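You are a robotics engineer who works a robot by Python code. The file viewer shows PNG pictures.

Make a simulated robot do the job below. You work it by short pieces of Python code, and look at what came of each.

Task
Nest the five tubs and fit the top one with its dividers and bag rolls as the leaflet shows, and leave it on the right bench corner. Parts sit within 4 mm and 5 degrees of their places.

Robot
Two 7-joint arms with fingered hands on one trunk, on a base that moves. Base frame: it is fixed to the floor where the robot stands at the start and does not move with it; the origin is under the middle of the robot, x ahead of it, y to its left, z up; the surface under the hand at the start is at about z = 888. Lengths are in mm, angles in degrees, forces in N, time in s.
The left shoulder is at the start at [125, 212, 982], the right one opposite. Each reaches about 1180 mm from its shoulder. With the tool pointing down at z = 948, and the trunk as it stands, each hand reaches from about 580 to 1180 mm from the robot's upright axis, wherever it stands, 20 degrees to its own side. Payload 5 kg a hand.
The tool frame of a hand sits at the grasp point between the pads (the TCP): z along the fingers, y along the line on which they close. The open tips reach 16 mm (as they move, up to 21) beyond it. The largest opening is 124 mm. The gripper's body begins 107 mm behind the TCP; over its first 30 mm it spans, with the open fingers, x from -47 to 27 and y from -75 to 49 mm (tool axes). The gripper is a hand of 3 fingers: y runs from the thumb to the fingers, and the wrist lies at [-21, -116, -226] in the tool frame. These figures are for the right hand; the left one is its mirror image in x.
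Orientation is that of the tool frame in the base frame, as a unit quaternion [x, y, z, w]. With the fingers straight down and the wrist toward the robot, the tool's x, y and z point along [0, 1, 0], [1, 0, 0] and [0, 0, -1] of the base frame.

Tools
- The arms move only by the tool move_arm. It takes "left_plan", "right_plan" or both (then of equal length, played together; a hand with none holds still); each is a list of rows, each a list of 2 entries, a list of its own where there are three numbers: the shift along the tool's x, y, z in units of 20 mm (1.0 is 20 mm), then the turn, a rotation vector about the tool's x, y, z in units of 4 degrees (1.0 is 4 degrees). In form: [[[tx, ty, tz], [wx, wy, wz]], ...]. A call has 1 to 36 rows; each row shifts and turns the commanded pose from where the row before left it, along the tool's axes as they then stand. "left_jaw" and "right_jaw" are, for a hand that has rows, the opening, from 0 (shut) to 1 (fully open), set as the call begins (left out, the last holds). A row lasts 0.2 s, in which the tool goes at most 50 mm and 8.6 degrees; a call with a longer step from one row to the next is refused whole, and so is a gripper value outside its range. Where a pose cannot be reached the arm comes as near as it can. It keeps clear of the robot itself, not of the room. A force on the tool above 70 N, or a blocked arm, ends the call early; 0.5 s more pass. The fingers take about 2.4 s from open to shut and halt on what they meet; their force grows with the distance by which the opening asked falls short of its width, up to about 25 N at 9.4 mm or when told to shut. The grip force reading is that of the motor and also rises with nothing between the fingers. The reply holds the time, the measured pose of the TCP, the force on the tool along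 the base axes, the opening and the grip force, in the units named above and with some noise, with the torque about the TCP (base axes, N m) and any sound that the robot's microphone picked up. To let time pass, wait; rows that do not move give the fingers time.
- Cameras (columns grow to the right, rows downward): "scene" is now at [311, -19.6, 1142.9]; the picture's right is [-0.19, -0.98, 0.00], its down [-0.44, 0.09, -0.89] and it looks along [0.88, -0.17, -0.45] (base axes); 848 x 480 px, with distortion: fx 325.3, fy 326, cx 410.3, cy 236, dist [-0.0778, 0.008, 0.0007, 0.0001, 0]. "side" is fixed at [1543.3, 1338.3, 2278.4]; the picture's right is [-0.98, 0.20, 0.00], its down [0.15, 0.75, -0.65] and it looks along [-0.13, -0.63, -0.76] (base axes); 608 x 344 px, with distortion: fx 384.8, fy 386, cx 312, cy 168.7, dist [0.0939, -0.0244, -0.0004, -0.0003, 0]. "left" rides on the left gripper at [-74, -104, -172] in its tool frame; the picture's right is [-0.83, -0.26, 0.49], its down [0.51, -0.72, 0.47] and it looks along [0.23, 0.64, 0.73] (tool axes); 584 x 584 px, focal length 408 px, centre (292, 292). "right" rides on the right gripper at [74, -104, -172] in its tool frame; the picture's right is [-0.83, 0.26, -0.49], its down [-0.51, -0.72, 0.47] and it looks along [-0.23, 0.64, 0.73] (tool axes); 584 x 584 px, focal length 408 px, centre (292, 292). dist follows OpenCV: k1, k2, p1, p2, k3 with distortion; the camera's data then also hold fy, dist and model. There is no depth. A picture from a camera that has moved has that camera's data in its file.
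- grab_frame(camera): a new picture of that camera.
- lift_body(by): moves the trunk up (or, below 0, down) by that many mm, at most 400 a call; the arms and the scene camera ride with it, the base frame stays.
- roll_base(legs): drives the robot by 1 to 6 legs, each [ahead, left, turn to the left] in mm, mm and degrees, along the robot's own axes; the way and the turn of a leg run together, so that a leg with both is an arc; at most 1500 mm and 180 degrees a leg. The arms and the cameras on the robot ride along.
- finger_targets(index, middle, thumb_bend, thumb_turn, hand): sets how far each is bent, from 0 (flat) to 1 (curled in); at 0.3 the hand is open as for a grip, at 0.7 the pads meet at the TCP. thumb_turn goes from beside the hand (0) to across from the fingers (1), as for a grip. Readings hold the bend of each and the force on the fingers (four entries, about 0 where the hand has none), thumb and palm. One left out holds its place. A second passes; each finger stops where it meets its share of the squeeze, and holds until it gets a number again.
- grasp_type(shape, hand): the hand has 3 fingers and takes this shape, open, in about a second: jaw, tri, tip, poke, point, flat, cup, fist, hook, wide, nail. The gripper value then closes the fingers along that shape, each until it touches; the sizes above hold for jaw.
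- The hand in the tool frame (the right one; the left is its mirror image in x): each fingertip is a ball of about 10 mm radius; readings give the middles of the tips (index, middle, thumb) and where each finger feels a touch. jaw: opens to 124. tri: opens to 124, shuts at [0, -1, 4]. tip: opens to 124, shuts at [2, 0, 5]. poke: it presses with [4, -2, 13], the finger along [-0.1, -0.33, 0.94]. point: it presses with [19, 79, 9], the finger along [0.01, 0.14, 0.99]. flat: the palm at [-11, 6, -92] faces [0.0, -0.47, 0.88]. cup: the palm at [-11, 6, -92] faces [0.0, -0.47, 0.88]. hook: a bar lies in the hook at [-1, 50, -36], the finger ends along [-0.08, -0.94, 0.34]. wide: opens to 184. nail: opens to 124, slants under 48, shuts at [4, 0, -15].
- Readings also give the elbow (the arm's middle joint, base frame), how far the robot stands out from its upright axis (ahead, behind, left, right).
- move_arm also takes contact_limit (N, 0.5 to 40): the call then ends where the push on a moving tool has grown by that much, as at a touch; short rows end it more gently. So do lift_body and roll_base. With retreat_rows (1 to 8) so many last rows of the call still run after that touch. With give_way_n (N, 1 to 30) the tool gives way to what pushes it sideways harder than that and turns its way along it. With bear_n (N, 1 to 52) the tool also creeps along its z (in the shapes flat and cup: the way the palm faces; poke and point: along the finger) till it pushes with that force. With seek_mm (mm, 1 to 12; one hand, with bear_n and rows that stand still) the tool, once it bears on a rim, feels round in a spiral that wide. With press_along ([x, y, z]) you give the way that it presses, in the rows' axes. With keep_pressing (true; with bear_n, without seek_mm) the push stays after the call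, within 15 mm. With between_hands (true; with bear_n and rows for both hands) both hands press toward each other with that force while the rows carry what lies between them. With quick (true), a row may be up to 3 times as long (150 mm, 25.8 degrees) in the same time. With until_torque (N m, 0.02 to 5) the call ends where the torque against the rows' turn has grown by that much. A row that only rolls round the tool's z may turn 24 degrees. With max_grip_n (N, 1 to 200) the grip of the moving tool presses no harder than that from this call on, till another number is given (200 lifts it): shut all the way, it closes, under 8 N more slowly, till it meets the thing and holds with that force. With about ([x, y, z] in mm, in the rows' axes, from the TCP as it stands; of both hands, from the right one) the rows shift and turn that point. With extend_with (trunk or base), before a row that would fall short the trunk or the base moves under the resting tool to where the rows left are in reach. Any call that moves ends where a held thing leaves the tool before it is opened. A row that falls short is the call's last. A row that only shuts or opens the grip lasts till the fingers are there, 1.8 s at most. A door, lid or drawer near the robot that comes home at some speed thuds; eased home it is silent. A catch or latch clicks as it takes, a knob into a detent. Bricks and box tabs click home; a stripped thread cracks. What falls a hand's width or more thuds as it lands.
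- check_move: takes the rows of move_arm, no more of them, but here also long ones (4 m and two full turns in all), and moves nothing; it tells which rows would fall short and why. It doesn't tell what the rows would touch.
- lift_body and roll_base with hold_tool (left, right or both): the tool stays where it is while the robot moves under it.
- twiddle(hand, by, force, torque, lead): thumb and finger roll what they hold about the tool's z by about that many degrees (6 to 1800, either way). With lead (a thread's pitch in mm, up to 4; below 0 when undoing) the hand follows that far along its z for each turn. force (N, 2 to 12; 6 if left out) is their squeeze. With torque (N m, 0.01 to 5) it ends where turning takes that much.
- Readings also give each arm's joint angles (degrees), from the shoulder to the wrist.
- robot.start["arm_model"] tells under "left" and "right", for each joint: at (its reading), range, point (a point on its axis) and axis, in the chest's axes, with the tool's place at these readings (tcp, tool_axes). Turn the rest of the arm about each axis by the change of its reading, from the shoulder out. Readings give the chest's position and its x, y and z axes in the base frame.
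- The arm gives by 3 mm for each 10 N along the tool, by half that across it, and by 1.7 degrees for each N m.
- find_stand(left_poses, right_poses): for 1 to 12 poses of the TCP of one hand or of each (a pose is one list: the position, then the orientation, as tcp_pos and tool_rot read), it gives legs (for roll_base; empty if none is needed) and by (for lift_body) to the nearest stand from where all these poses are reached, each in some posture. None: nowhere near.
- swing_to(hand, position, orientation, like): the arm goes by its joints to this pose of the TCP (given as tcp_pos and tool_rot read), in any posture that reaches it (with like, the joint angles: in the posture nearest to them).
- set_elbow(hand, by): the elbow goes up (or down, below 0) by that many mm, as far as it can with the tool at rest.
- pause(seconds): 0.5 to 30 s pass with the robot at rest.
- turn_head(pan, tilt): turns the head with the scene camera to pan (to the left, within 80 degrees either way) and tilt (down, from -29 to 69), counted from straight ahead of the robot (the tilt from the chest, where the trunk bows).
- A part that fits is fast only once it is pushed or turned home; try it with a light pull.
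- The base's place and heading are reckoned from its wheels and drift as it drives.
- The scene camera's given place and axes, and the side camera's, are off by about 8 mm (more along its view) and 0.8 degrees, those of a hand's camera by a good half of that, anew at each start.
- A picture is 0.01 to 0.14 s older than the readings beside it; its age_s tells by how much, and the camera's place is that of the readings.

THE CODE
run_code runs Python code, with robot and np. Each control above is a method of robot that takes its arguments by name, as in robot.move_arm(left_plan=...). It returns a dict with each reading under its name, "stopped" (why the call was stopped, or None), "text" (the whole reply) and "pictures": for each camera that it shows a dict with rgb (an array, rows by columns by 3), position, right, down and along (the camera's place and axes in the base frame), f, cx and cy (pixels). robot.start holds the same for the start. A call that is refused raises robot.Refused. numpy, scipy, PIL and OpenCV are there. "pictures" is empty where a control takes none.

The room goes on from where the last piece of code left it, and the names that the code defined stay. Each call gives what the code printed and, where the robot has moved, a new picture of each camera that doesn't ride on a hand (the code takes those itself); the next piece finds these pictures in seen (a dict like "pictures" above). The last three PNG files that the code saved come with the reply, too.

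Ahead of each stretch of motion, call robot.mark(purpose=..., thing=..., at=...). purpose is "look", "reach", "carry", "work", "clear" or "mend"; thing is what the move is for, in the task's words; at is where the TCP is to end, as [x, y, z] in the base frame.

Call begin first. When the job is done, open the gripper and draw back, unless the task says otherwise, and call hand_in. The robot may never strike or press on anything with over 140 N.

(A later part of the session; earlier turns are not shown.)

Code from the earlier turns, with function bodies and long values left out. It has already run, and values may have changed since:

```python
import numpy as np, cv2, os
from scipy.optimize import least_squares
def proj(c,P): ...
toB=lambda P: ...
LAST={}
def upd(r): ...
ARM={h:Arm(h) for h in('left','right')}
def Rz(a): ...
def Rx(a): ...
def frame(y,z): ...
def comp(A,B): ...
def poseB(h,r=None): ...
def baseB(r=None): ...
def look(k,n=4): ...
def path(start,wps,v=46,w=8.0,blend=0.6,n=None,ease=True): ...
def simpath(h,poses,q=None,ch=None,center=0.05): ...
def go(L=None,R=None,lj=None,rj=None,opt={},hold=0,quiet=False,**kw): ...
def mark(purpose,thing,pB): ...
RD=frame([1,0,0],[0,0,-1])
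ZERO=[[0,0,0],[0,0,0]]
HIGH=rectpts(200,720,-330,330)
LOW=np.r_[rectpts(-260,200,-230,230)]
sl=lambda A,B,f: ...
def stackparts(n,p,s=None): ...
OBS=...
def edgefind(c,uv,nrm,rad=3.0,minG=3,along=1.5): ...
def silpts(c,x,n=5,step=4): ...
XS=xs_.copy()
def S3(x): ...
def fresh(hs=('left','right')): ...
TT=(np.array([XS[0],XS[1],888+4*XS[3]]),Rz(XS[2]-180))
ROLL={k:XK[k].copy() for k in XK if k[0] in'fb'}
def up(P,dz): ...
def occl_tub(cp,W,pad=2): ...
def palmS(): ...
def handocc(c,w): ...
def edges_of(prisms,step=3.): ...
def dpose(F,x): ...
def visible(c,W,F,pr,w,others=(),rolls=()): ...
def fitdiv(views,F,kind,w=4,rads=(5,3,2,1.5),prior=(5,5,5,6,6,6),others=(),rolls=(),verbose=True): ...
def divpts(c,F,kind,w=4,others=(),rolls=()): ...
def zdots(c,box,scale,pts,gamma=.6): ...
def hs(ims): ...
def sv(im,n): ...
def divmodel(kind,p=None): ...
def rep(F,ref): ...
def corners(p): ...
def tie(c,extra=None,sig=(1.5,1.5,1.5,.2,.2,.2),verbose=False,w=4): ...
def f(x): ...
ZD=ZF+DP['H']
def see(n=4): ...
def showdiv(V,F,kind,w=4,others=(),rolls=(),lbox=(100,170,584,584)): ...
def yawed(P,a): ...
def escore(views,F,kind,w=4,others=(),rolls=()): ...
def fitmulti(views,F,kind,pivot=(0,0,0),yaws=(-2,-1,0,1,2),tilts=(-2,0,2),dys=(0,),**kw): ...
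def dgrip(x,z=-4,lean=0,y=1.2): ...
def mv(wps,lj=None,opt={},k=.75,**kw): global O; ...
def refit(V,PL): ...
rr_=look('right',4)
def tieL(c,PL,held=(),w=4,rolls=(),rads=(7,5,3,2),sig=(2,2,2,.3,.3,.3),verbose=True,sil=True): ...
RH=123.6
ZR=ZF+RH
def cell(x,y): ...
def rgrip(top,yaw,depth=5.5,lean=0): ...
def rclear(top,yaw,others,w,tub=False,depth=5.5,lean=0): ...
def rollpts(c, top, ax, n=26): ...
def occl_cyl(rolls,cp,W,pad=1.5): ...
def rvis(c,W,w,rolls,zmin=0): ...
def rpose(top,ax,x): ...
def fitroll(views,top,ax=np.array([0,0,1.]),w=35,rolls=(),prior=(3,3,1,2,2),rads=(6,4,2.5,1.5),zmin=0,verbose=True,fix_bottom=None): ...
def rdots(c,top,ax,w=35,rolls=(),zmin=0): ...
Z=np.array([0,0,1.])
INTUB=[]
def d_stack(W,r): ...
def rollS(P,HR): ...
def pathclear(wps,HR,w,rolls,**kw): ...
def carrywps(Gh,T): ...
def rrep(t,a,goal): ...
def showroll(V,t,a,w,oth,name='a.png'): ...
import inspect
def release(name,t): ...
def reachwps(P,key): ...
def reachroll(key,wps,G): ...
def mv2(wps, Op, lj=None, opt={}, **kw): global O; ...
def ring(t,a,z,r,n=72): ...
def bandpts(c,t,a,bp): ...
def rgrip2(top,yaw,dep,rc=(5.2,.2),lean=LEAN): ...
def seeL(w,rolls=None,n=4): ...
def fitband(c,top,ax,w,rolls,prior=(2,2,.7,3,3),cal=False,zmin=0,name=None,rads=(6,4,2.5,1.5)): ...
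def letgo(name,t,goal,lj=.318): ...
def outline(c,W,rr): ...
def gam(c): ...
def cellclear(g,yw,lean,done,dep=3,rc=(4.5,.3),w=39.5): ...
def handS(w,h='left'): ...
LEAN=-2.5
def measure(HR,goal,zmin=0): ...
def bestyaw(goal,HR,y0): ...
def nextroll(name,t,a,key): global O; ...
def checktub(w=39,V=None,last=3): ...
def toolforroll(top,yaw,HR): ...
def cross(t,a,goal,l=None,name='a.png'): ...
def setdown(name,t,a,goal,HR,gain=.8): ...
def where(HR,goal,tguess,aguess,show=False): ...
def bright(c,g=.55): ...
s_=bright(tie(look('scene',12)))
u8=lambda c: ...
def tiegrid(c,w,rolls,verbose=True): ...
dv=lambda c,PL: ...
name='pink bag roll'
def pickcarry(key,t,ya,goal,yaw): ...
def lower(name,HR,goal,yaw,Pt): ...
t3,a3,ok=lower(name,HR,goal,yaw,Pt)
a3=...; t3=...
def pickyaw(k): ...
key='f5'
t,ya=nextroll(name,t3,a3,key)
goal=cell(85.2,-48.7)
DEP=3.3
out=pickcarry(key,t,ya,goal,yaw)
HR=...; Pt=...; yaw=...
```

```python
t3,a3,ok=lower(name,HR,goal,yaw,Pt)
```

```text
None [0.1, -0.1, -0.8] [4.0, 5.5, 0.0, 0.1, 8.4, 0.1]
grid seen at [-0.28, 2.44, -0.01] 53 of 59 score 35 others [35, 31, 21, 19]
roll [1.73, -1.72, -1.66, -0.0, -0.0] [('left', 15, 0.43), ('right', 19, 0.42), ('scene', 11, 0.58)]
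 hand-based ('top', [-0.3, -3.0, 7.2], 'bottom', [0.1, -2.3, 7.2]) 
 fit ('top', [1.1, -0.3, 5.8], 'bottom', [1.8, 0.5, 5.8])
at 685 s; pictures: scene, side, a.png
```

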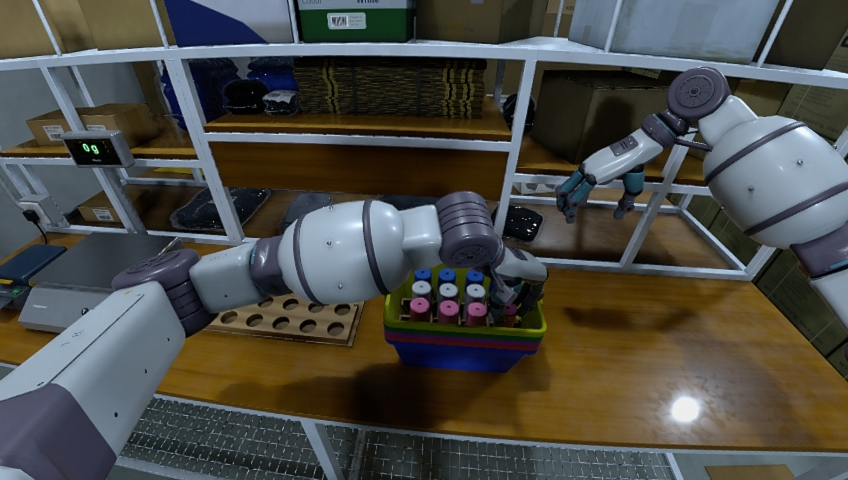

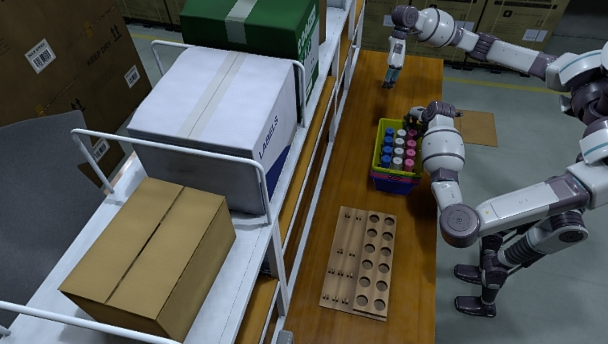

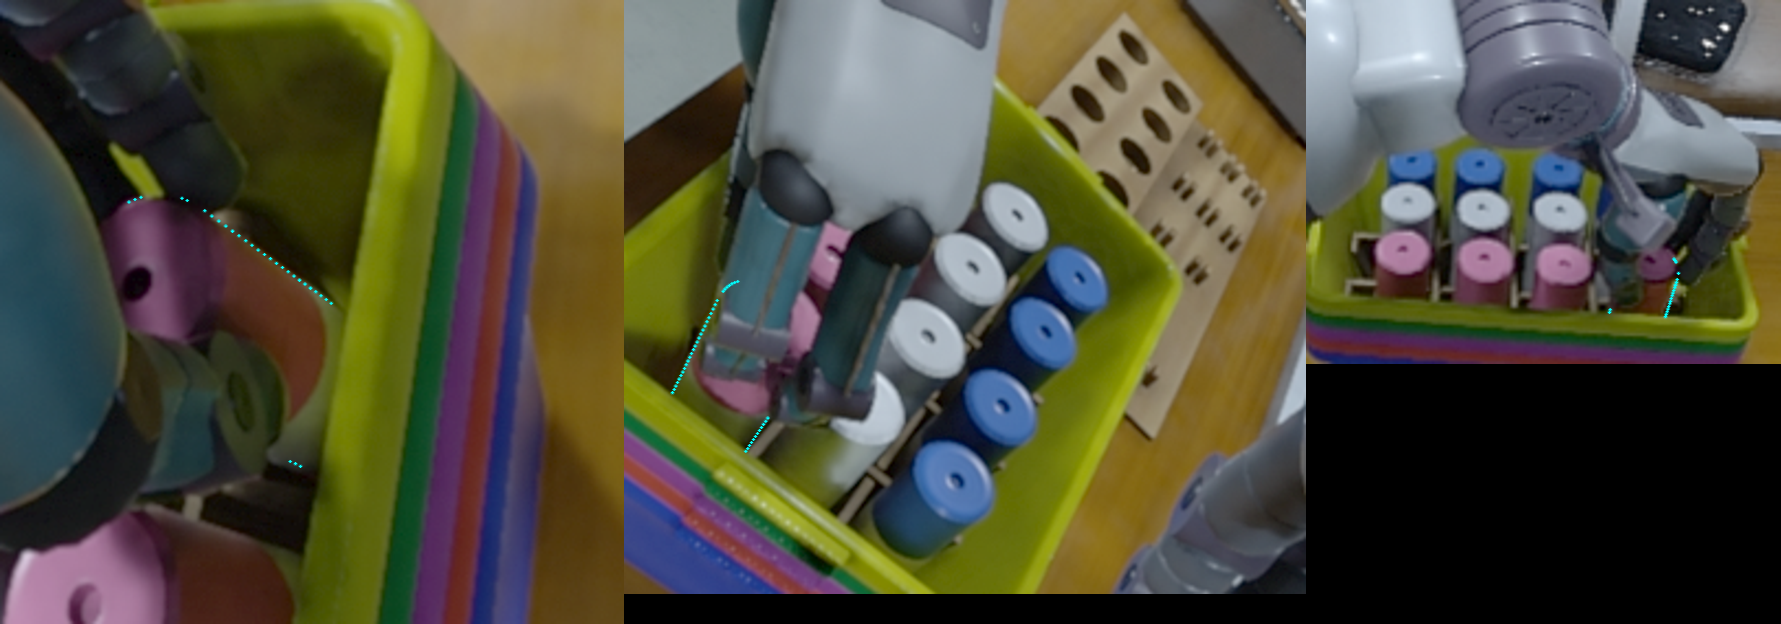

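```python
fresh(('left',)); P=poseB('left'); l0=look('left',10)
lt=tie(l0,sig=(3,3,1.5,.1,.1,.1),verbose=True)
Rl=lambda c:np.array([c['right'],c['down'],c['along']]).T
def handfrom(c): 
    M=Rl(c)@Rl(l0).T; return (np.array(c['position'])+M@(P[0]-np.array(l0['position'])),M@P[1])
Pt=handfrom(lt); t0,a0=Pt[0]+Pt[1]@HR[0],Pt[1]@HR[1]; print('rim-tied',rrep(t0,a0,goal))
print('raw',rrep(P[0]+P[1]@HR[0],P[1]@HR[1],goal))
tn,an=fitroll([bright(lt)],INTUB[10],Z,w=30,rolls=[t0],prior=(3,3,.1,.02,.02),zmin=ZD); print('neighbour seen at',(tn-INTUB[10])@TT[1])
V=(bright(tie(look('right',10))),bright(tie(look('scene',10)))); tt,aa=fitroll(V,t0,a0,w=30,rolls=INTUB,prior=(3,3,.5,.02,.02),zmin=ZD); print('others',rrep(tt,aa,goal))
uv,nr=silpts(lt,XS)
sv(hs([zdots(gam(lt),(230,270,460,584),2.8,np.concatenate([uv,rdots(lt,t0,a0,30,INTUB,ZD),rdots(lt,INTUB[10],Z,30,[t0],ZD)])),zdots(u8(V[0]),(90,110,190,220),6,rdots(V[0],t0,a0,30,INTUB,ZD)),zdots(u8(V[1]),(485,290,540,340),11,rdots(V[1],t0,a0,30,INTUB,ZD))]),'a.png')
```

```text
tie left [0.27, -1.46, 0.06, 0.01, -0.1, 0.27] [0.1 0.5]
rim-tied ('top', [0.7, -0.4, 8.1], 'bottom', [0.7, 0.8, 8.1])
raw ('top', [-0.6, -0.6, 7.2], 'bottom', [-0.2, 0.1, 7.2])
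roll [-0.51, -0.28, 0.0, 0.0, 0.0] [('left', 29, 0.28)]
neighbour seen at [ 0.3 -0.5  0. ]
roll [-0.62, 1.32, -0.01, -0.0, -0.0] [('right', 15, 0.26), ('scene', 15, 0.41)]
others ('top', [-0.6, -1.0, 8.1], 'bottom', [-0.6, 0.2, 8.1])
at 685 s; pictures: a.png
```

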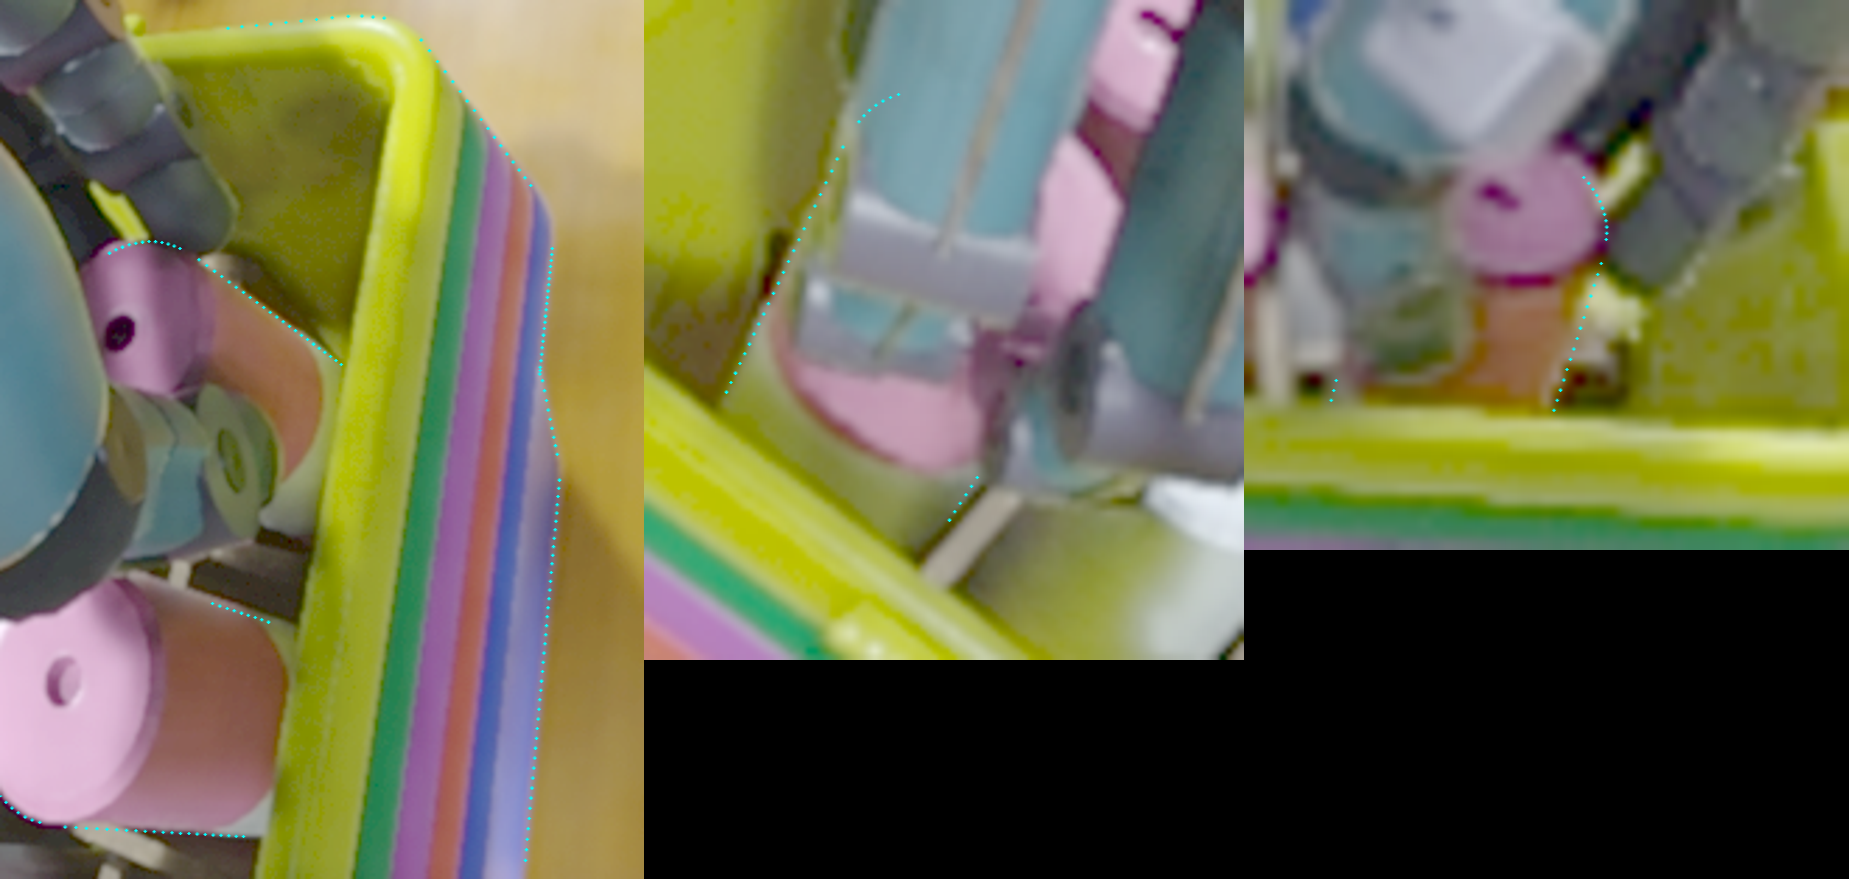

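```python
fresh(('left',)); Pn=poseB('left'); mark('carry',name,Pn[0]-[0,0,7.5])
r=go(L=[up(Pn,-3.5),up(Pn,-10.5)],quiet=True,v=3.5,blend=0,opt=dict(contact_limit=1.5)); print(r['stopped'],r['left_wrist_force'],r['left_finger forces'])
fresh(('left',)); P=poseB('left'); l0=look('left',6); lt=tie(l0,sig=(3,3,1.5,.1,.1,.1),verbose=True); Pt=handfrom(lt); t0,a0=Pt[0]+Pt[1]@HR[0],Pt[1]@HR[1]; print('rim-tied',rrep(t0,a0,goal),P[0]-Pn[0])
b=(t0-a0*RH-goal+Z*RH)@TT[1]
if np.hypot(*b[:2])<2.5 and r['stopped'] and t0[2]-ZR<3:
    mark('clear',name,up(P,25)[0]); r=upd(robot.move_arm(left_plan=[ZERO],left_jaw=.318)); print('open',r['left_grip_width'],r['left_finger forces'],r.get('left_touch'))
    bb=t0-a0*RH; INTUB.append(np.r_[bb[:2],ZR+.8])
```

```text
stopped in row 3 (left hand): the force on the tool changed by as much as was asked; the commanded pose now lies on the row's line, as far along as the tool got [-0.2, -0.2, 0.7] [4.0, 5.6, 0.0, 0.0, 8.6, 0.1]
tie left [0.84, 0.55, 0.13, 0.0, -0.04, 0.31] [0.2 0.5]
rim-tied ('top', [0.5, -1.5, -0.6], 'bottom', [0.6, -0.3, -0.6]) [-0.6 -1.3 -7.3]
open 39.6 [0.0, 0.1, 0.1, 0.0, 0.0, 0.0] None
at 688 s; pictures: scene, side
```

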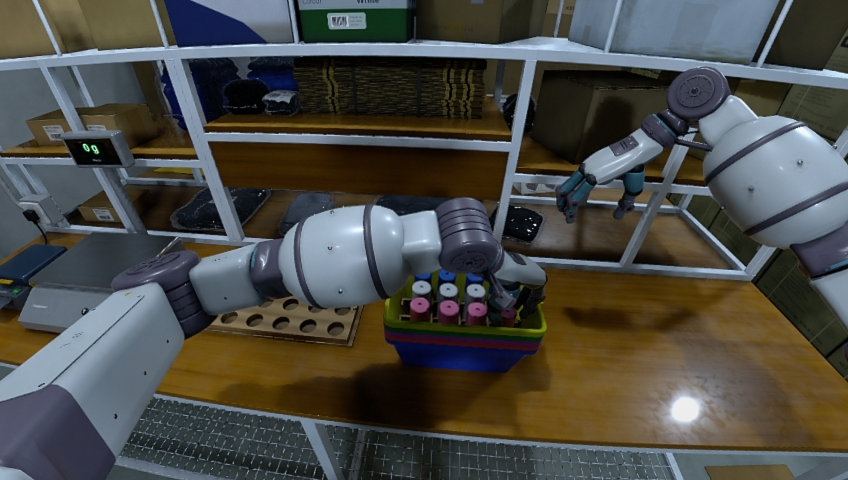

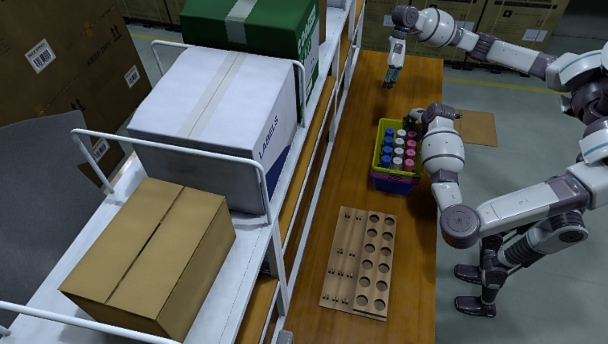

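```python
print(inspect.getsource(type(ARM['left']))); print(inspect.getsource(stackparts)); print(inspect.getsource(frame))
for h in('left','right'): print(h,[j['range'] for j in robot.start['arm_model'][h]['joints']] if 'joints' in robot.start['arm_model'][h] else robot.start['arm_model'][h]); print(LAST[h+'_joint angles'],poseB(h),toB(LAST[h+'_elbow']))
print(baseB(),XS,HIGH.shape,LOW.shape,OBS)
s_=look('scene',10); rr_=look('right',10)
sv(hs([zdots(gam(s_),(370,280,440,375),8,np.zeros((0,2))),zdots(gam(s_),(495,270,565,380),7,np.zeros((0,2))),zdots(gam(rr_),(0,130,230,400),3,np.zeros((0,2)))]),'a.png')
```

```text
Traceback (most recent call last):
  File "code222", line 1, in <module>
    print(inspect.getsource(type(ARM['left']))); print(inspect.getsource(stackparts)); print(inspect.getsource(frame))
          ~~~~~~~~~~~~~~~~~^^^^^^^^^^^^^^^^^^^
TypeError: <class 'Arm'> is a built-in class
at 688 s; pictures: none, as the robot has not moved
```

```python
A=ARM['left']; print(vars(A).keys())
for h in('left','right'): print(h,robot.start['arm_model'][h]); print(LAST[h+'_joint angles'],poseB(h),toB(LAST[h+'_elbow']))
print(baseB(),XS,HIGH.shape,LOW.shape,OBS)
s_=look('scene',10); rr_=look('right',10)
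sv(hs([zdots(gam(s_),(370,280,440,375),8,np.zeros((0,2))),zdots(gam(s_),(495,270,565,380),7,np.zeros((0,2))),zdots(gam(rr_),(0,130,230,400),3,np.zeros((0,2)))]),'a.png')
```

```text
dict_keys(['h', 'q0', 'rng', 'P', 'A', 't', 'R', 'K', 'K2'])
left {'at': [56.43, 107.41, 39.17, 112.27, 111.26, -98.27, 32.83], 'range': [[-66.0, 170.0], [-23.0, 147.0], [-147.0, 147.0], [2.0, 144.0], [-164.0, 164.0], [-115.0, 115.0], [-172.0, 172.0]], 'point': [[20.0, 127.9, 0.0], [20.0, 211.7, 0.0], [-15.8, 348.7, 23.7], [-101.9, 661.4, 114.3], [-107.4, 614.8, 252.3], [-99.5, 453.7, 505.6], [-45.6, 453.7, 494.5]], 'axis': [[0.0, -1.0, 0.0], [0.553, 0.0, 0.8332], [0.2492, -0.9542, -0.1654], [0.9657, 0.2319, 0.1172], [-0.0264, 0.5365, -0.8435], [-0.1093, -0.8403, -0.531], [-0.9795, 0.0002, 0.2013]], 'slides': [False, False, False, False, False, False, False], 'tcp': [136.5, 432.3, 413.0], 'tool_axes': [[0.0002, 1.0, -0.0001], [0.7502, -0.0001, 0.6612], [0.6612, -0.0002, -0.7502]]}
[75.0, 27.4, -74.9, 115.1, 53.6, -66.6, 27.5] (array([ 695.5,  709.2, 1066.7]), array([[ 0.8,  0.6,  0. ],
       [ 0.6, -0.8, -0. ],
       [ 0. ,  0.1, -1. ]])) [ 538.  1246.3 1205. ]
right {'at': [144.62, 35.1, -55.32, 110.61, 77.73, -115.17, 66.84], 'range': [[-66.0, 170.0], [-23.0, 147.0], [-147.0, 147.0], [2.0, 144.0], [-164.0, 164.0], [-115.0, 115.0], [-172.0, 172.0]], 'point': [[20.0, -128.0, 0.0], [20.0, -211.7, 0.0], [88.0, -294.3, 95.7], [239.8, -462.6, 344.8], [204.6, -355.9, 437.7], [101.0, -106.0, 568.1], [154.9, -106.0, 557.0]], 'axis': [[0.0, -1.0, 0.0], [0.8154, 0.0, -0.579], [0.4737, -0.575, 0.6671], [-0.8599, -0.4655, 0.2093], [-0.3448, 0.8321, 0.4344], [0.1851, -0.3934, 0.9005], [0.9795, -0.0001, -0.2014]], 'slides': [False, False, False, False, False, False, False], 'tcp': [337.0, -84.7, 475.4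], 'tool_axes': [[0.0001, 1.0, 0.0001], [0.7503, -0.0001, 0.6611], [0.6611, 0.0, -0.7503]]}
[73.7, 48.7, -41.5, 88.0, 94.4, -93.9, -59.5] (array([ 850.3,  546.5, 1215.9]), array([[-1. , -0. ,  0.2],
       [-0. ,  1. , -0.1],
       [-0.2, -0.1, -1. ]])) [ 471.6  288.2 1258.8]
[126.6 829.9   1.6] [749.  799.4  91.8  14. ] (32, 2) (32, 2) {'bench': (585, 2025, -250, 2240), 'rack': (1080, 1512, -245, 2200), 'wall': (600, 5000, -3000, -1445), 'wall2': (-500, 600, -3000, -1410), 'back': (-2000, -1140, -500, 3000), 'kit': (790, 1060, 910, 1400)}
at 688 s; pictures: a.png
```

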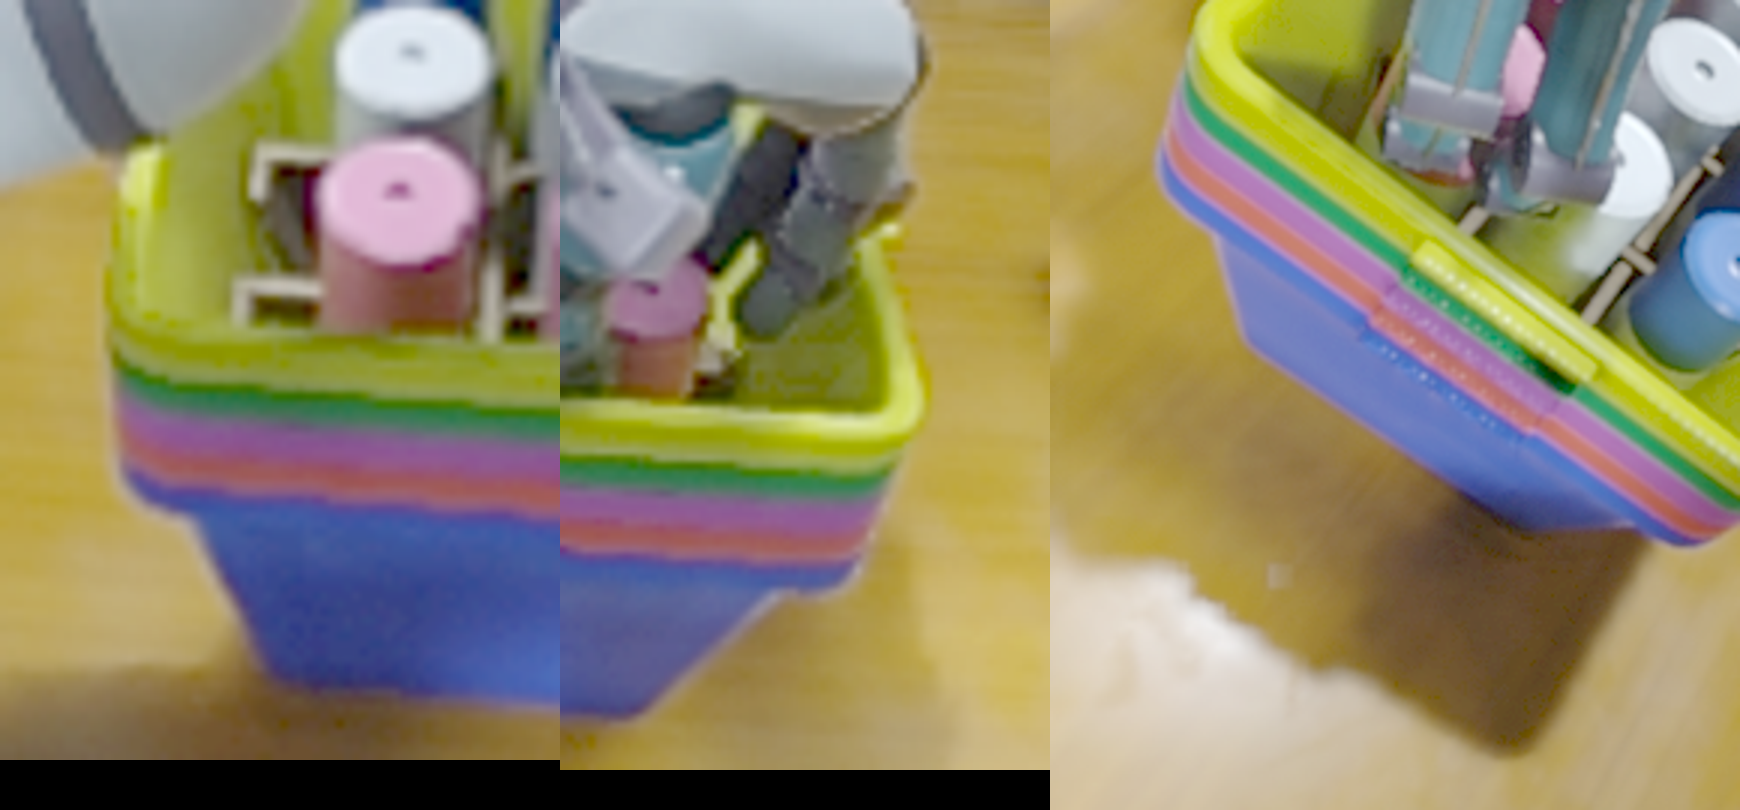

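```python
def stackF(X): return (np.array([X[0],X[1],888.]),Rz(X[2]-180))   # x to the right, y away
SF=stackF(XS); print(SF[1].round(3),TT[1].round(3))
def clamp(s,pitch=3,out=0,yaw=0,dz=0):
    z=np.array([-s*np.cos(np.radians(pitch)),0,-np.sin(np.radians(pitch))]); R=Rz(-s*yaw)@frame([0,0,-1.],z)
    fing=np.array([-3.5*s,43.9,5.]); c=np.array([s*(152.2+out),-1.5*0,111.6+dz])
    return c-R@fing,R
for s,h in((1,'right'),(-1,'left')):
    G=comp(SF,clamp(s)); print(h,G[0],G[1].round(2),'thumb',clamp(s)[0]+clamp(s)[1]@[0,-44.5,3.5])
    P=poseB(h)
    if h=='left': wps=[up(P,30),up(P,110),(comp(SF,clamp(s,out=70))[0]+[0,0,130],sl(P[1],G[1],.6)),comp(SF,clamp(s,out=60)),G]
    else: wps=[comp(SF,clamp(s,out=60)),G]
    PP=path(P,wps); S=simpath(h,PP); print(len(PP),'max err',max(x[1] for x in S),max(x[2] for x in S)); 
    for x in S[::3]+S[-1:]: print('  ',x[0].round(),x[3].round())
```

```text
[[ 0.  1.  0.]
 [-1.  0. -0.]
 [-0.  0.  1.]] [[ 0.  1.  0.]
 [-1.  0. -0.]
 [-0.  0.  1.]]
right [ 757.4  644.6 1043.7] [[ 1.   0.  -0. ]
 [ 0.  -0.1  1. ]
 [ 0.  -1.  -0.1]] thumb [149.1   3.5 200. ]
24 max err 158.96085041552345 47.67091873159471
   [ 74.  50. -43.  90.  95. -92. -63.] [[ 146.  707. 1374.]
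 [ 148.  623. 1374.]
 [ 235.  515. 1336.]
 [ 464.  280. 1262.]
 [ 595.  317. 1314.]
 [ 827.  453. 1447.]
 [ 834.  483. 1401.]]
   [ 69.  56. -44.  98.  98. -83. -85.] [[ 146.  707. 1374.]
 [ 148.  623. 1374.]
 [ 222.  506. 1335.]
 [ 423.  248. 1255.]
 [ 553.  295. 1301.]
 [ 783.  451. 1415.]
 [ 793.  482. 1371.]]
   [  62.   61.  -42.  104.  100.  -75. -110.] [[ 146.  707. 1374.]
 [ 148.  623. 1374.]
 [ 208.  500. 1333.]
 [ 380.  224. 1245.]
 [ 512.  274. 1281.]
 [ 745.  439. 1375.]
 [ 757.  473. 1333.]]
   [  53.   64.  -38.  107.  103.  -69. -137.] [[ 146.  707. 1374.]
 [ 148.  623. 1374.]
 [ 196.  496. 1330.]
 [ 343.  208. 1232.]
 [ 478.  257. 1257.]
 [ 719.  420. 1330.]
 [ 730.  457. 1291.]]
   [  43.   64.  -31.  106.  106.  -68. -167.] [[ 146.  707. 1374.]
 [ 148.  623. 1374.]
 [ 188.  496. 1322.]
 [ 316.  207. 1204.]
 [ 454.  249. 1222.]
 [ 707.  399. 1283.]
 [ 717.  439. 1246.]]
   [  33.   54.  -16.  114.   90.  -79. -168.] [[ 146.  707. 1374.]
 [ 148.  623. 1374.]
 [ 187.  509. 1297.]
 [ 313.  248. 1125.]
 [ 444.  295. 1167.]
 [ 674.  446. 1288.]
 [ 685.  482. 1248.]]
   [  33.   54.  -17.  121.   87.  -79. -168.] [[ 146.  707. 1374.]
 [ 148.  623. 1374.]
 [ 187.  509. 1297.]
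 [ 313.  248. 1124.]
 [ 436.  310. 1173.]
 [ 641.  484. 1305.]
 [ 652.  520. 1264.]]
   [  33.   54.  -17.  127.   87.  -79. -168.] [[ 146.  707. 1374.]
 [ 148.  623. 1374.]
 [ 187.  509. 1297.]
 [ 313.  248. 1124.]
 [ 426.  321. 1180.]
 [ 606.  514. 1323.]
 [ 616.  550. 1283.]]
   [  33.   54.  -17.  131.   87.  -79. -168.] [[ 146.  707. 1374.]
 [ 148.  623. 1374.]
 [ 187.  509. 1297.]
 [ 313.  248. 1124.]
 [ 420.  326. 1184.]
 [ 585.  529. 1332.]
 [ 595.  565. 1292.]]
left [ 747.6  954.3 1043.7] [[-1.  -0.   0. ]
 [-0.   0.1 -1. ]
 [ 0.  -1.  -0.1]] thumb [-149.1    3.5  200. ]
25 max err 0.00041999365063695275 0.00010300654460774612
   [ 77.  27. -74. 116.  55. -68.  28.] [[ 139.  963. 1374.]
 [ 136. 1047. 1374.]
 [ 253. 1116. 1327.]
 [ 544. 1247. 1220.]
 [ 597. 1113. 1242.]
 [ 637.  823. 1310.]
 [ 657.  794. 1268.]]
   [ 83.  29. -69. 116.  66. -73.  33.] [[ 139.  963. 1374.]
 [ 136. 1047. 1374.]
 [ 255. 1120. 1341.]
 [ 552. 1264. 1271.]
 [ 607. 1134. 1309.]
 [ 650.  851. 1398.]
 [ 670.  823. 1354.]]
   [ 81.  38. -66. 114.  77. -73.  43.] [[ 139.  963. 1374.]
 [ 136. 1047. 1374.]
 [ 242. 1138. 1340.]
 [ 512. 1326. 1270.]
 [ 592. 1210. 1307.]
 [ 690.  940. 1395.]
 [ 705.  913. 1350.]]
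   [ 79.  46. -64. 110.  88. -74.  52.] [[ 139.  963. 1374.]
 [ 136. 1047. 1374.]
 [ 227. 1153. 1341.]
 [ 467. 1379. 1272.]
 [ 570. 1281. 1304.]
 [ 724. 1036. 1384.]
 [ 734. 1008. 1338.]]
   [ 77.  53. -62. 105.  99. -75.  61.] [[ 139.  963. 1374.]
 [ 136. 1047. 1374.]
 [ 213. 1164. 1342.]
 [ 421. 1420. 1275.]
 [ 544. 1345. 1300.]
 [ 749. 1136. 1367.]
 [ 754. 1106. 1321.]]
   [ 73.  58. -62. 100. 107. -74.  72.] [[ 139.  963. 1374.]
 [ 136. 1047. 1374.]
 [ 202. 1170. 1342.]
 [ 386. 1443. 1271.]
 [ 520. 1387. 1285.]
 [ 758. 1210. 1331.]
 [ 760. 1176. 1287.]]
   [ 67.  59. -62. 100. 111. -69.  89.] [[ 139.  963. 1374.]
 [ 136. 1047. 1374.]
 [ 195. 1172. 1336.]
 [ 366. 1449. 1249.]
 [ 502. 1396. 1246.]
 [ 748. 1224. 1261.]
 [ 748. 1187. 1221.]]
   [ 61.  60. -62. 100. 115. -63. 105.] [[ 139.  963. 1374.]
 [ 136. 1047. 1374.]
 [ 189. 1173. 1331.]
 [ 344. 1453. 1226.]
 [ 480. 1401. 1208.]
 [ 727. 1232. 1195.]
 [ 728. 1191. 1158.]]
   [ 59.  56. -63. 103. 111. -57. 118.] [[ 139.  963. 1374.]
 [ 136. 1047. 1374.]
 [ 195. 1168. 1324.]
 [ 362. 1433. 1202.]
 [ 491. 1367. 1183.]
 [ 719. 1173. 1171.]
 [ 721. 1130. 1136.]]
   [ 59.  56. -63. 103. 111. -57. 118.] [[ 139.  963. 1374.]
 [ 136. 1047. 1374.]
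 [ 195. 1168. 1324.]
 [ 362. 1433. 1202.]
 [ 491. 1367. 1183.]
 [ 719. 1173. 1171.]
 [ 721. 1130. 1136.]]
at 688 s; pictures: none, as the robot has not moved
```

```python
fresh(('left',)); P=poseB('left'); E=(P[0]+SF[1]@np.array([-45,10,105.]),P[1])
mark('clear','pink bag roll',E[0])
r=go(L=[(*up(P,7),.14),(*up(P,32),.35),(*up(P,70),.8),E],quiet=True); print(r['stopped'],r['left_finger forces'])
fresh(); V0=(look('left',12),look('right',12),look('scene',12))
V=tuple(tie(c,sig=(3,3,2,.3,.3,.3),verbose=True) for c in V0)
pts=lambda c:np.concatenate([rdots(c,t,Z,39,[o for o in INTUB if o is not t],ZD) for t in INTUB]+[silpts(c,XS)[0]])
sv(hs([zdots(V[0],(150,130,584,584),2,pts(V[0])),zdots(V[1],(40,0,340,280),3.2,pts(V[1]))]),'a.png')
```

```text
None [0.0, 0.1, 0.0, 0.1, 0.0, 0.0]
tie left [1.04, -1.75, -1.33, 0.01, -0.08, -0.0] [0.1 0.5]
tie right [-0.27, 1.28, -0.61, 0.01, -0.12, 0.26] [0.2 1. ]
tie scene [-0.1, -0.1, -0.93, 0.03, -0.01, 0.04] [0.2 0.6]
at 690 s; pictures: scene, side, a.png
```

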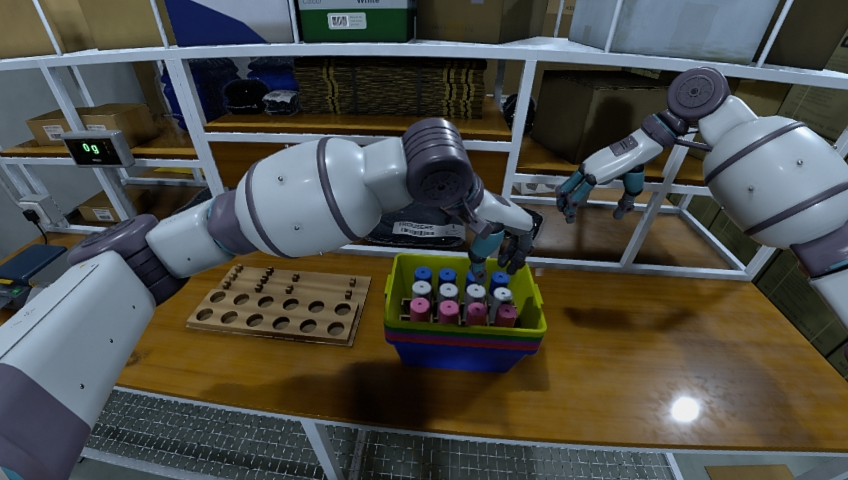

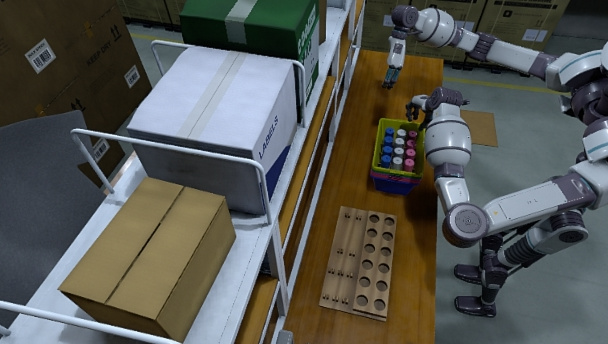

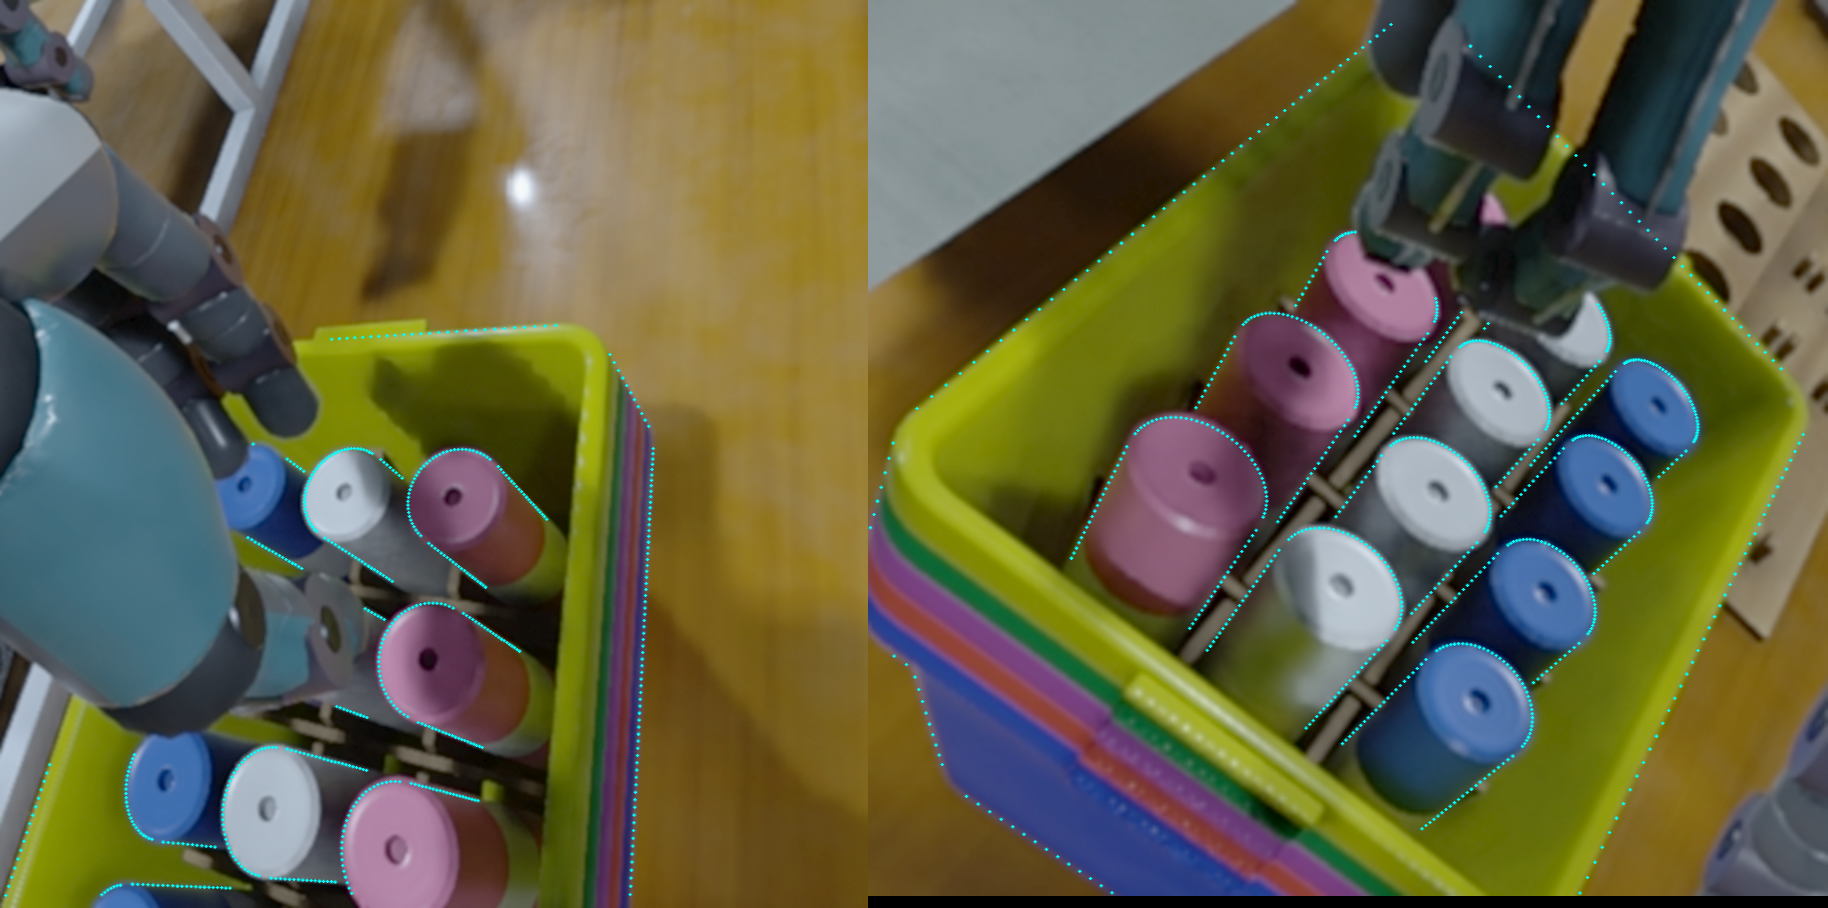

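```python
NOM=[(x,y) for y in(48.4,0,-48.4) for x in(-85.3,-30,30,85.3)]
for i,t in enumerate(INTUB):
    oth=INTUB[:i]+INTUB[i+1:]; o=[]
    for sub in((0,1,2),(0,),(1,),(2,)):
        try: tt,aa=fitroll([V[j] for j in sub],np.r_[t[:2],ZR+.8],Z,w=39,rolls=oth,prior=(3,3,.02,.02,.02),rads=(4,2.5,1.5),zmin=ZD,verbose=False); o.append((((tt-TT[0])@TT[1])[:2]-NOM[i]).round(1).tolist())
        except Exception as e: o.append(None)
    print(i,NOM[i],o)
```

```text
0 (-85.3, 48.4) [[0.4, -0.4], [0.6, -0.7], [-1.2, -0.5], [0.9, -0.2]]
1 (-30, 48.4) [[-1.6, -0.8], [-1.6, -0.8], [-2.6, -0.7], [-0.6, -0.0]]
2 (30, 48.4) [[0.0, 0.5], [0.6, 0.0], [-0.6, 0.6], [0.8, -0.0]]
3 (85.3, 48.4) [[-0.4, 0.0], [-0.1, 0.5], [-0.7, 0.0], [0.5, 1.0]]
4 (-85.3, 0) [[-0.1, 2.7], [-0.1, 1.8], [-1.9, 2.4], [0.0, 2.6]]
5 (-30, 0) [[0.7, 0.4], [1.4, 0.7], [-0.6, 0.3], [1.2, 0.5]]
6 (30, 0) [[-1.7, 2.9], [-2.0, -0.9], [-2.5, 3.2], [-1.1, 3.5]]
7 (85.3, 0) [[-1.5, -2.2], [-1.1, -1.4], [-1.8, -2.4], [-0.9, -1.9]]
8 (-85.3, -48.4) [[-0.4, 2.0], [-0.6, 1.8], [-0.6, 4.2], [-0.4, 2.0]]
9 (-30, -48.4) [[2.5, 0.2], [2.8, -0.2], [0.8, 0.2], [2.2, -0.0]]
10 (30, -48.4) [[-2.2, -0.8], [-2.0, -0.6], [-2.9, -1.0], [-2.0, -0.7]]
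11 (85.3, -48.4) [[0.2, -0.9], [0.8, -0.8], [-0.6, -1.1], [0.2, -0.1]]
at 690 s; pictures: none, as the robot has not moved
```

```python
for i,t in enumerate(INTUB):
    oth=INTUB[:i]+INTUB[i+1:]; INTUB[i]=fitroll(V,np.r_[t[:2],ZR+.6],Z,w=39,rolls=oth,prior=(3,3,.02,.02,.02),rads=(4,2.5,1.5),zmin=ZD,verbose=False)[0]
INTUB[6]=cell(28.5,3.3)+[0,0,.6]
mark('mend','white bag roll',INTUB[6])
r=upd(robot.grasp_type(shape='tip',hand='left')); print(r['left_fingertips'],r['left_bend'],r['left_grip_width'])
l=look('left',4); s_=look('scene',4); rr_=look('right',4); E0=np.zeros((0,2))
sv(hs([zdots(gam(l),(100,100,584,584),1.5,E0),zdots(gam(s_),(430,180,580,330),4.5,E0),zdots(gam(rr_),(80,0,380,280),1.8,E0)]),'a.png')
```

```text
[[-1.0, 69.8, 4.0], [12.1, -3.4, -54.0], [0.2, -71.0, 2.1]] [0.31, 0.91, 0.34, 0.98] 110.2
at 691 s; pictures: scene, side, a.png
```

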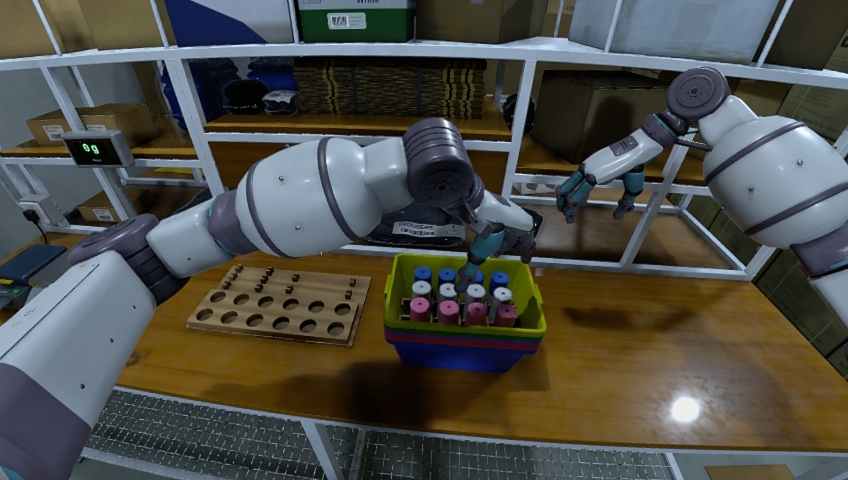

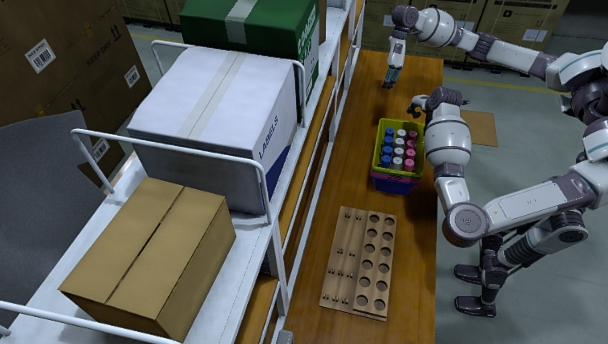

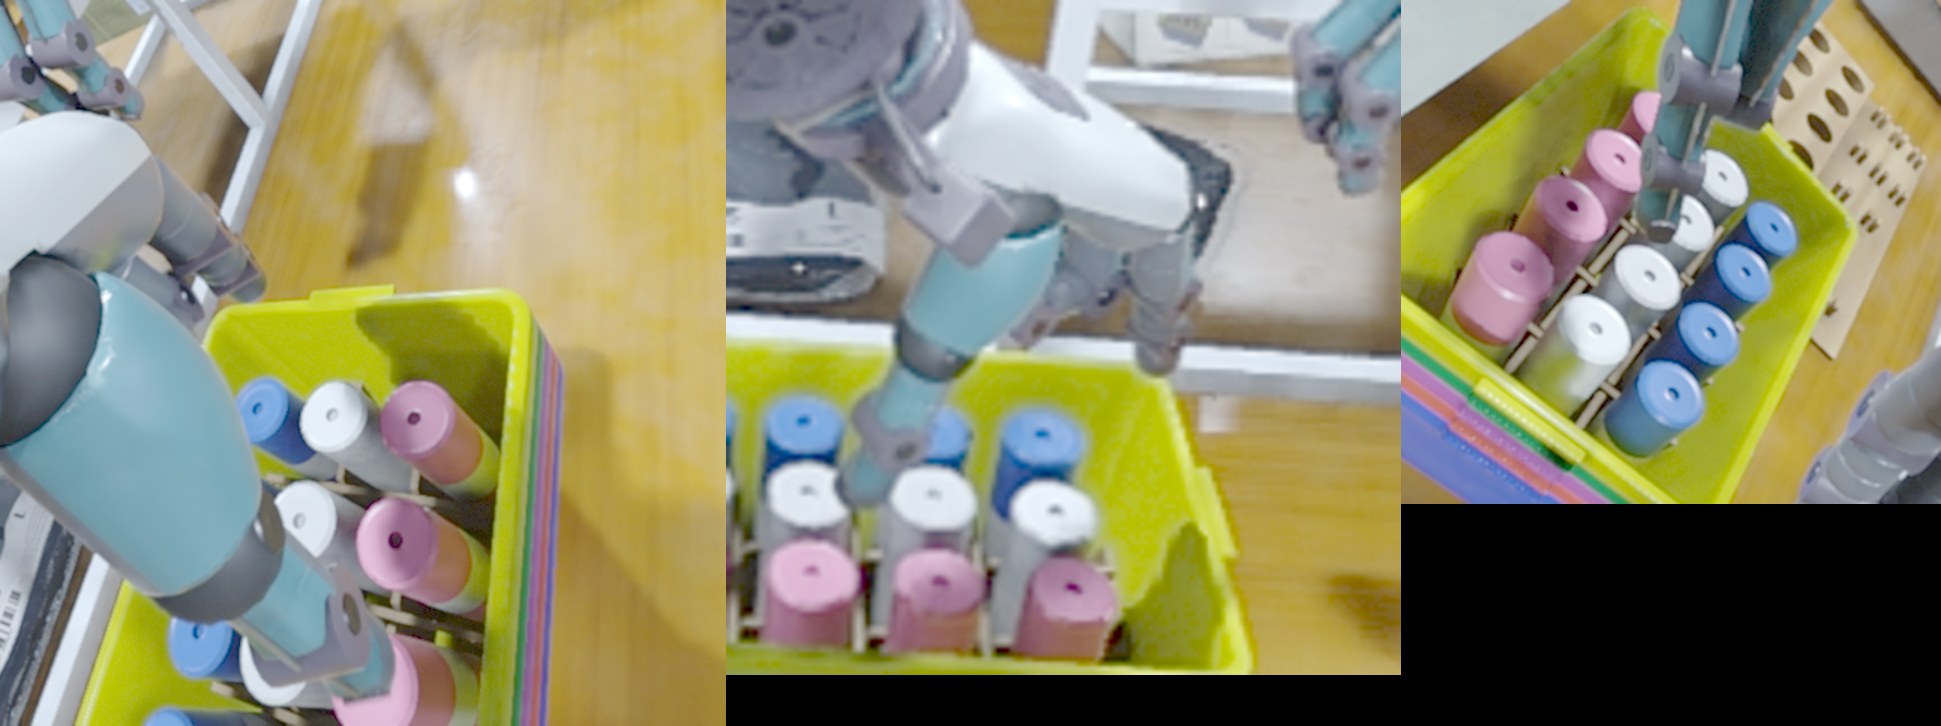

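```python
def holefit(c,t,z=None):
    x=np.zeros(2); th=np.linspace(0,2*np.pi,24,endpoint=False); cir=np.c_[np.cos(th),np.sin(th),0*th]; tn=np.c_[-np.sin(th),np.cos(th),0*th]
    t=np.r_[t[:2],ZR+.6 if z is None else z]; rh=3.7
    for rad in(2.5,2,1.5):
        W=t+np.r_[x,0]+rh*cir; uv=proj(c,W); tg=proj(c,W+tn*.2)-uv; tg/=np.linalg.norm(tg,axis=1)[:,None]; nr=np.c_[tg[:,1],-tg[:,0]]
        e,ok,g=edgefind(c,uv,nr,rad,minG=3,along=.5)
        f=lambda y:np.r_[((proj(c,t+np.r_[y[:2],0]+y[2]*cir[ok])-e[ok])*nr[ok]).sum(1),(y[2]-3.7)*2]
        y=least_squares(f,np.r_[x,rh],loss='cauchy',f_scale=.5).x; x,rh=y[:2],y[2]
    return t+np.r_[x,0],rh,int(ok.sum())
fresh(('left',)); P=poseB('left'); l0=look('left',10); lt=tie(l0,sig=(3,3,2,.3,.3,.3),verbose=True); Pt=handfrom(lt)
for i in(3,6,7,10,11,1): 
    h_=holefit(lt,INTUB[i]); print(i,(((h_[0]-TT[0])@TT[1])[:2]-NOM[i]).round(1),round(h_[1],1),h_[2])
def pinch(top,yaw,dep): R=Rz(1.8+yaw)@RD@Rx(-1.); return (top-R@np.array([-.6,-.4,-dep]),R)
G=pinch(INTUB[6],-52,.5); print(G[0]-Pt[0]); mark('mend','white bag roll',G[0])
r=go(L=[(*up(G,60),1),(*up(G,24),.5)],lj=.355,quiet=True,start={'left':Pt},v=25); print(r['stopped'],r['left_fingertips'],r['left_grip_width'])
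fresh(('left',)); P=poseB('left'); l0=look('left',8); lt=tie(l0,sig=(3,3,2,.3,.3,.3),verbose=True); Pt=handfrom(lt); print(Pt[0]-G[0],P[0]-G[0])
s_=tie(look('scene',4)); rr_=tie(look('right',4))
sv(hs([zdots(gam(lt),(180,250,500,584),2.2,np.concatenate([rdots(lt,t,Z,44,[o for o in INTUB if o is not t],ZD) for t in INTUB])),zdots(gam(s_),(440,230,530,330),6,E0),zdots(gam(rr_),(140,60,320,230),3.5,E0)]),'a.png')
```

```text
tie left [-1.58, -0.64, -5.39, -0.01, -0.03, -0.01] [0.1 0.1]
3 [-1.  -0.3] 3.6 24
6 [-3.   1.6] 3.8 19
7 [-1.9 -3.8] 3.8 24
10 [-3.7 -3.1] 3.8 24
11 [-1.1 -2.7] 3.5 24
1 [-3.4 -1.9] 3.6 24
[  57.3   16.1 -106.9]
None [[-0.3, 29.2, 5.6], [12.3, -4.2, -58.8], [0.1, -33.6, 4.6]] 43.7
tie left [1.77, -1.51, 1.23, 0.04, -0.33, 0.23] [0.1 1.1]
[ 5.9 -1.5 19. ] [ 5.3  0.5 19.3]
at 695 s; pictures: scene, side, a.png
```

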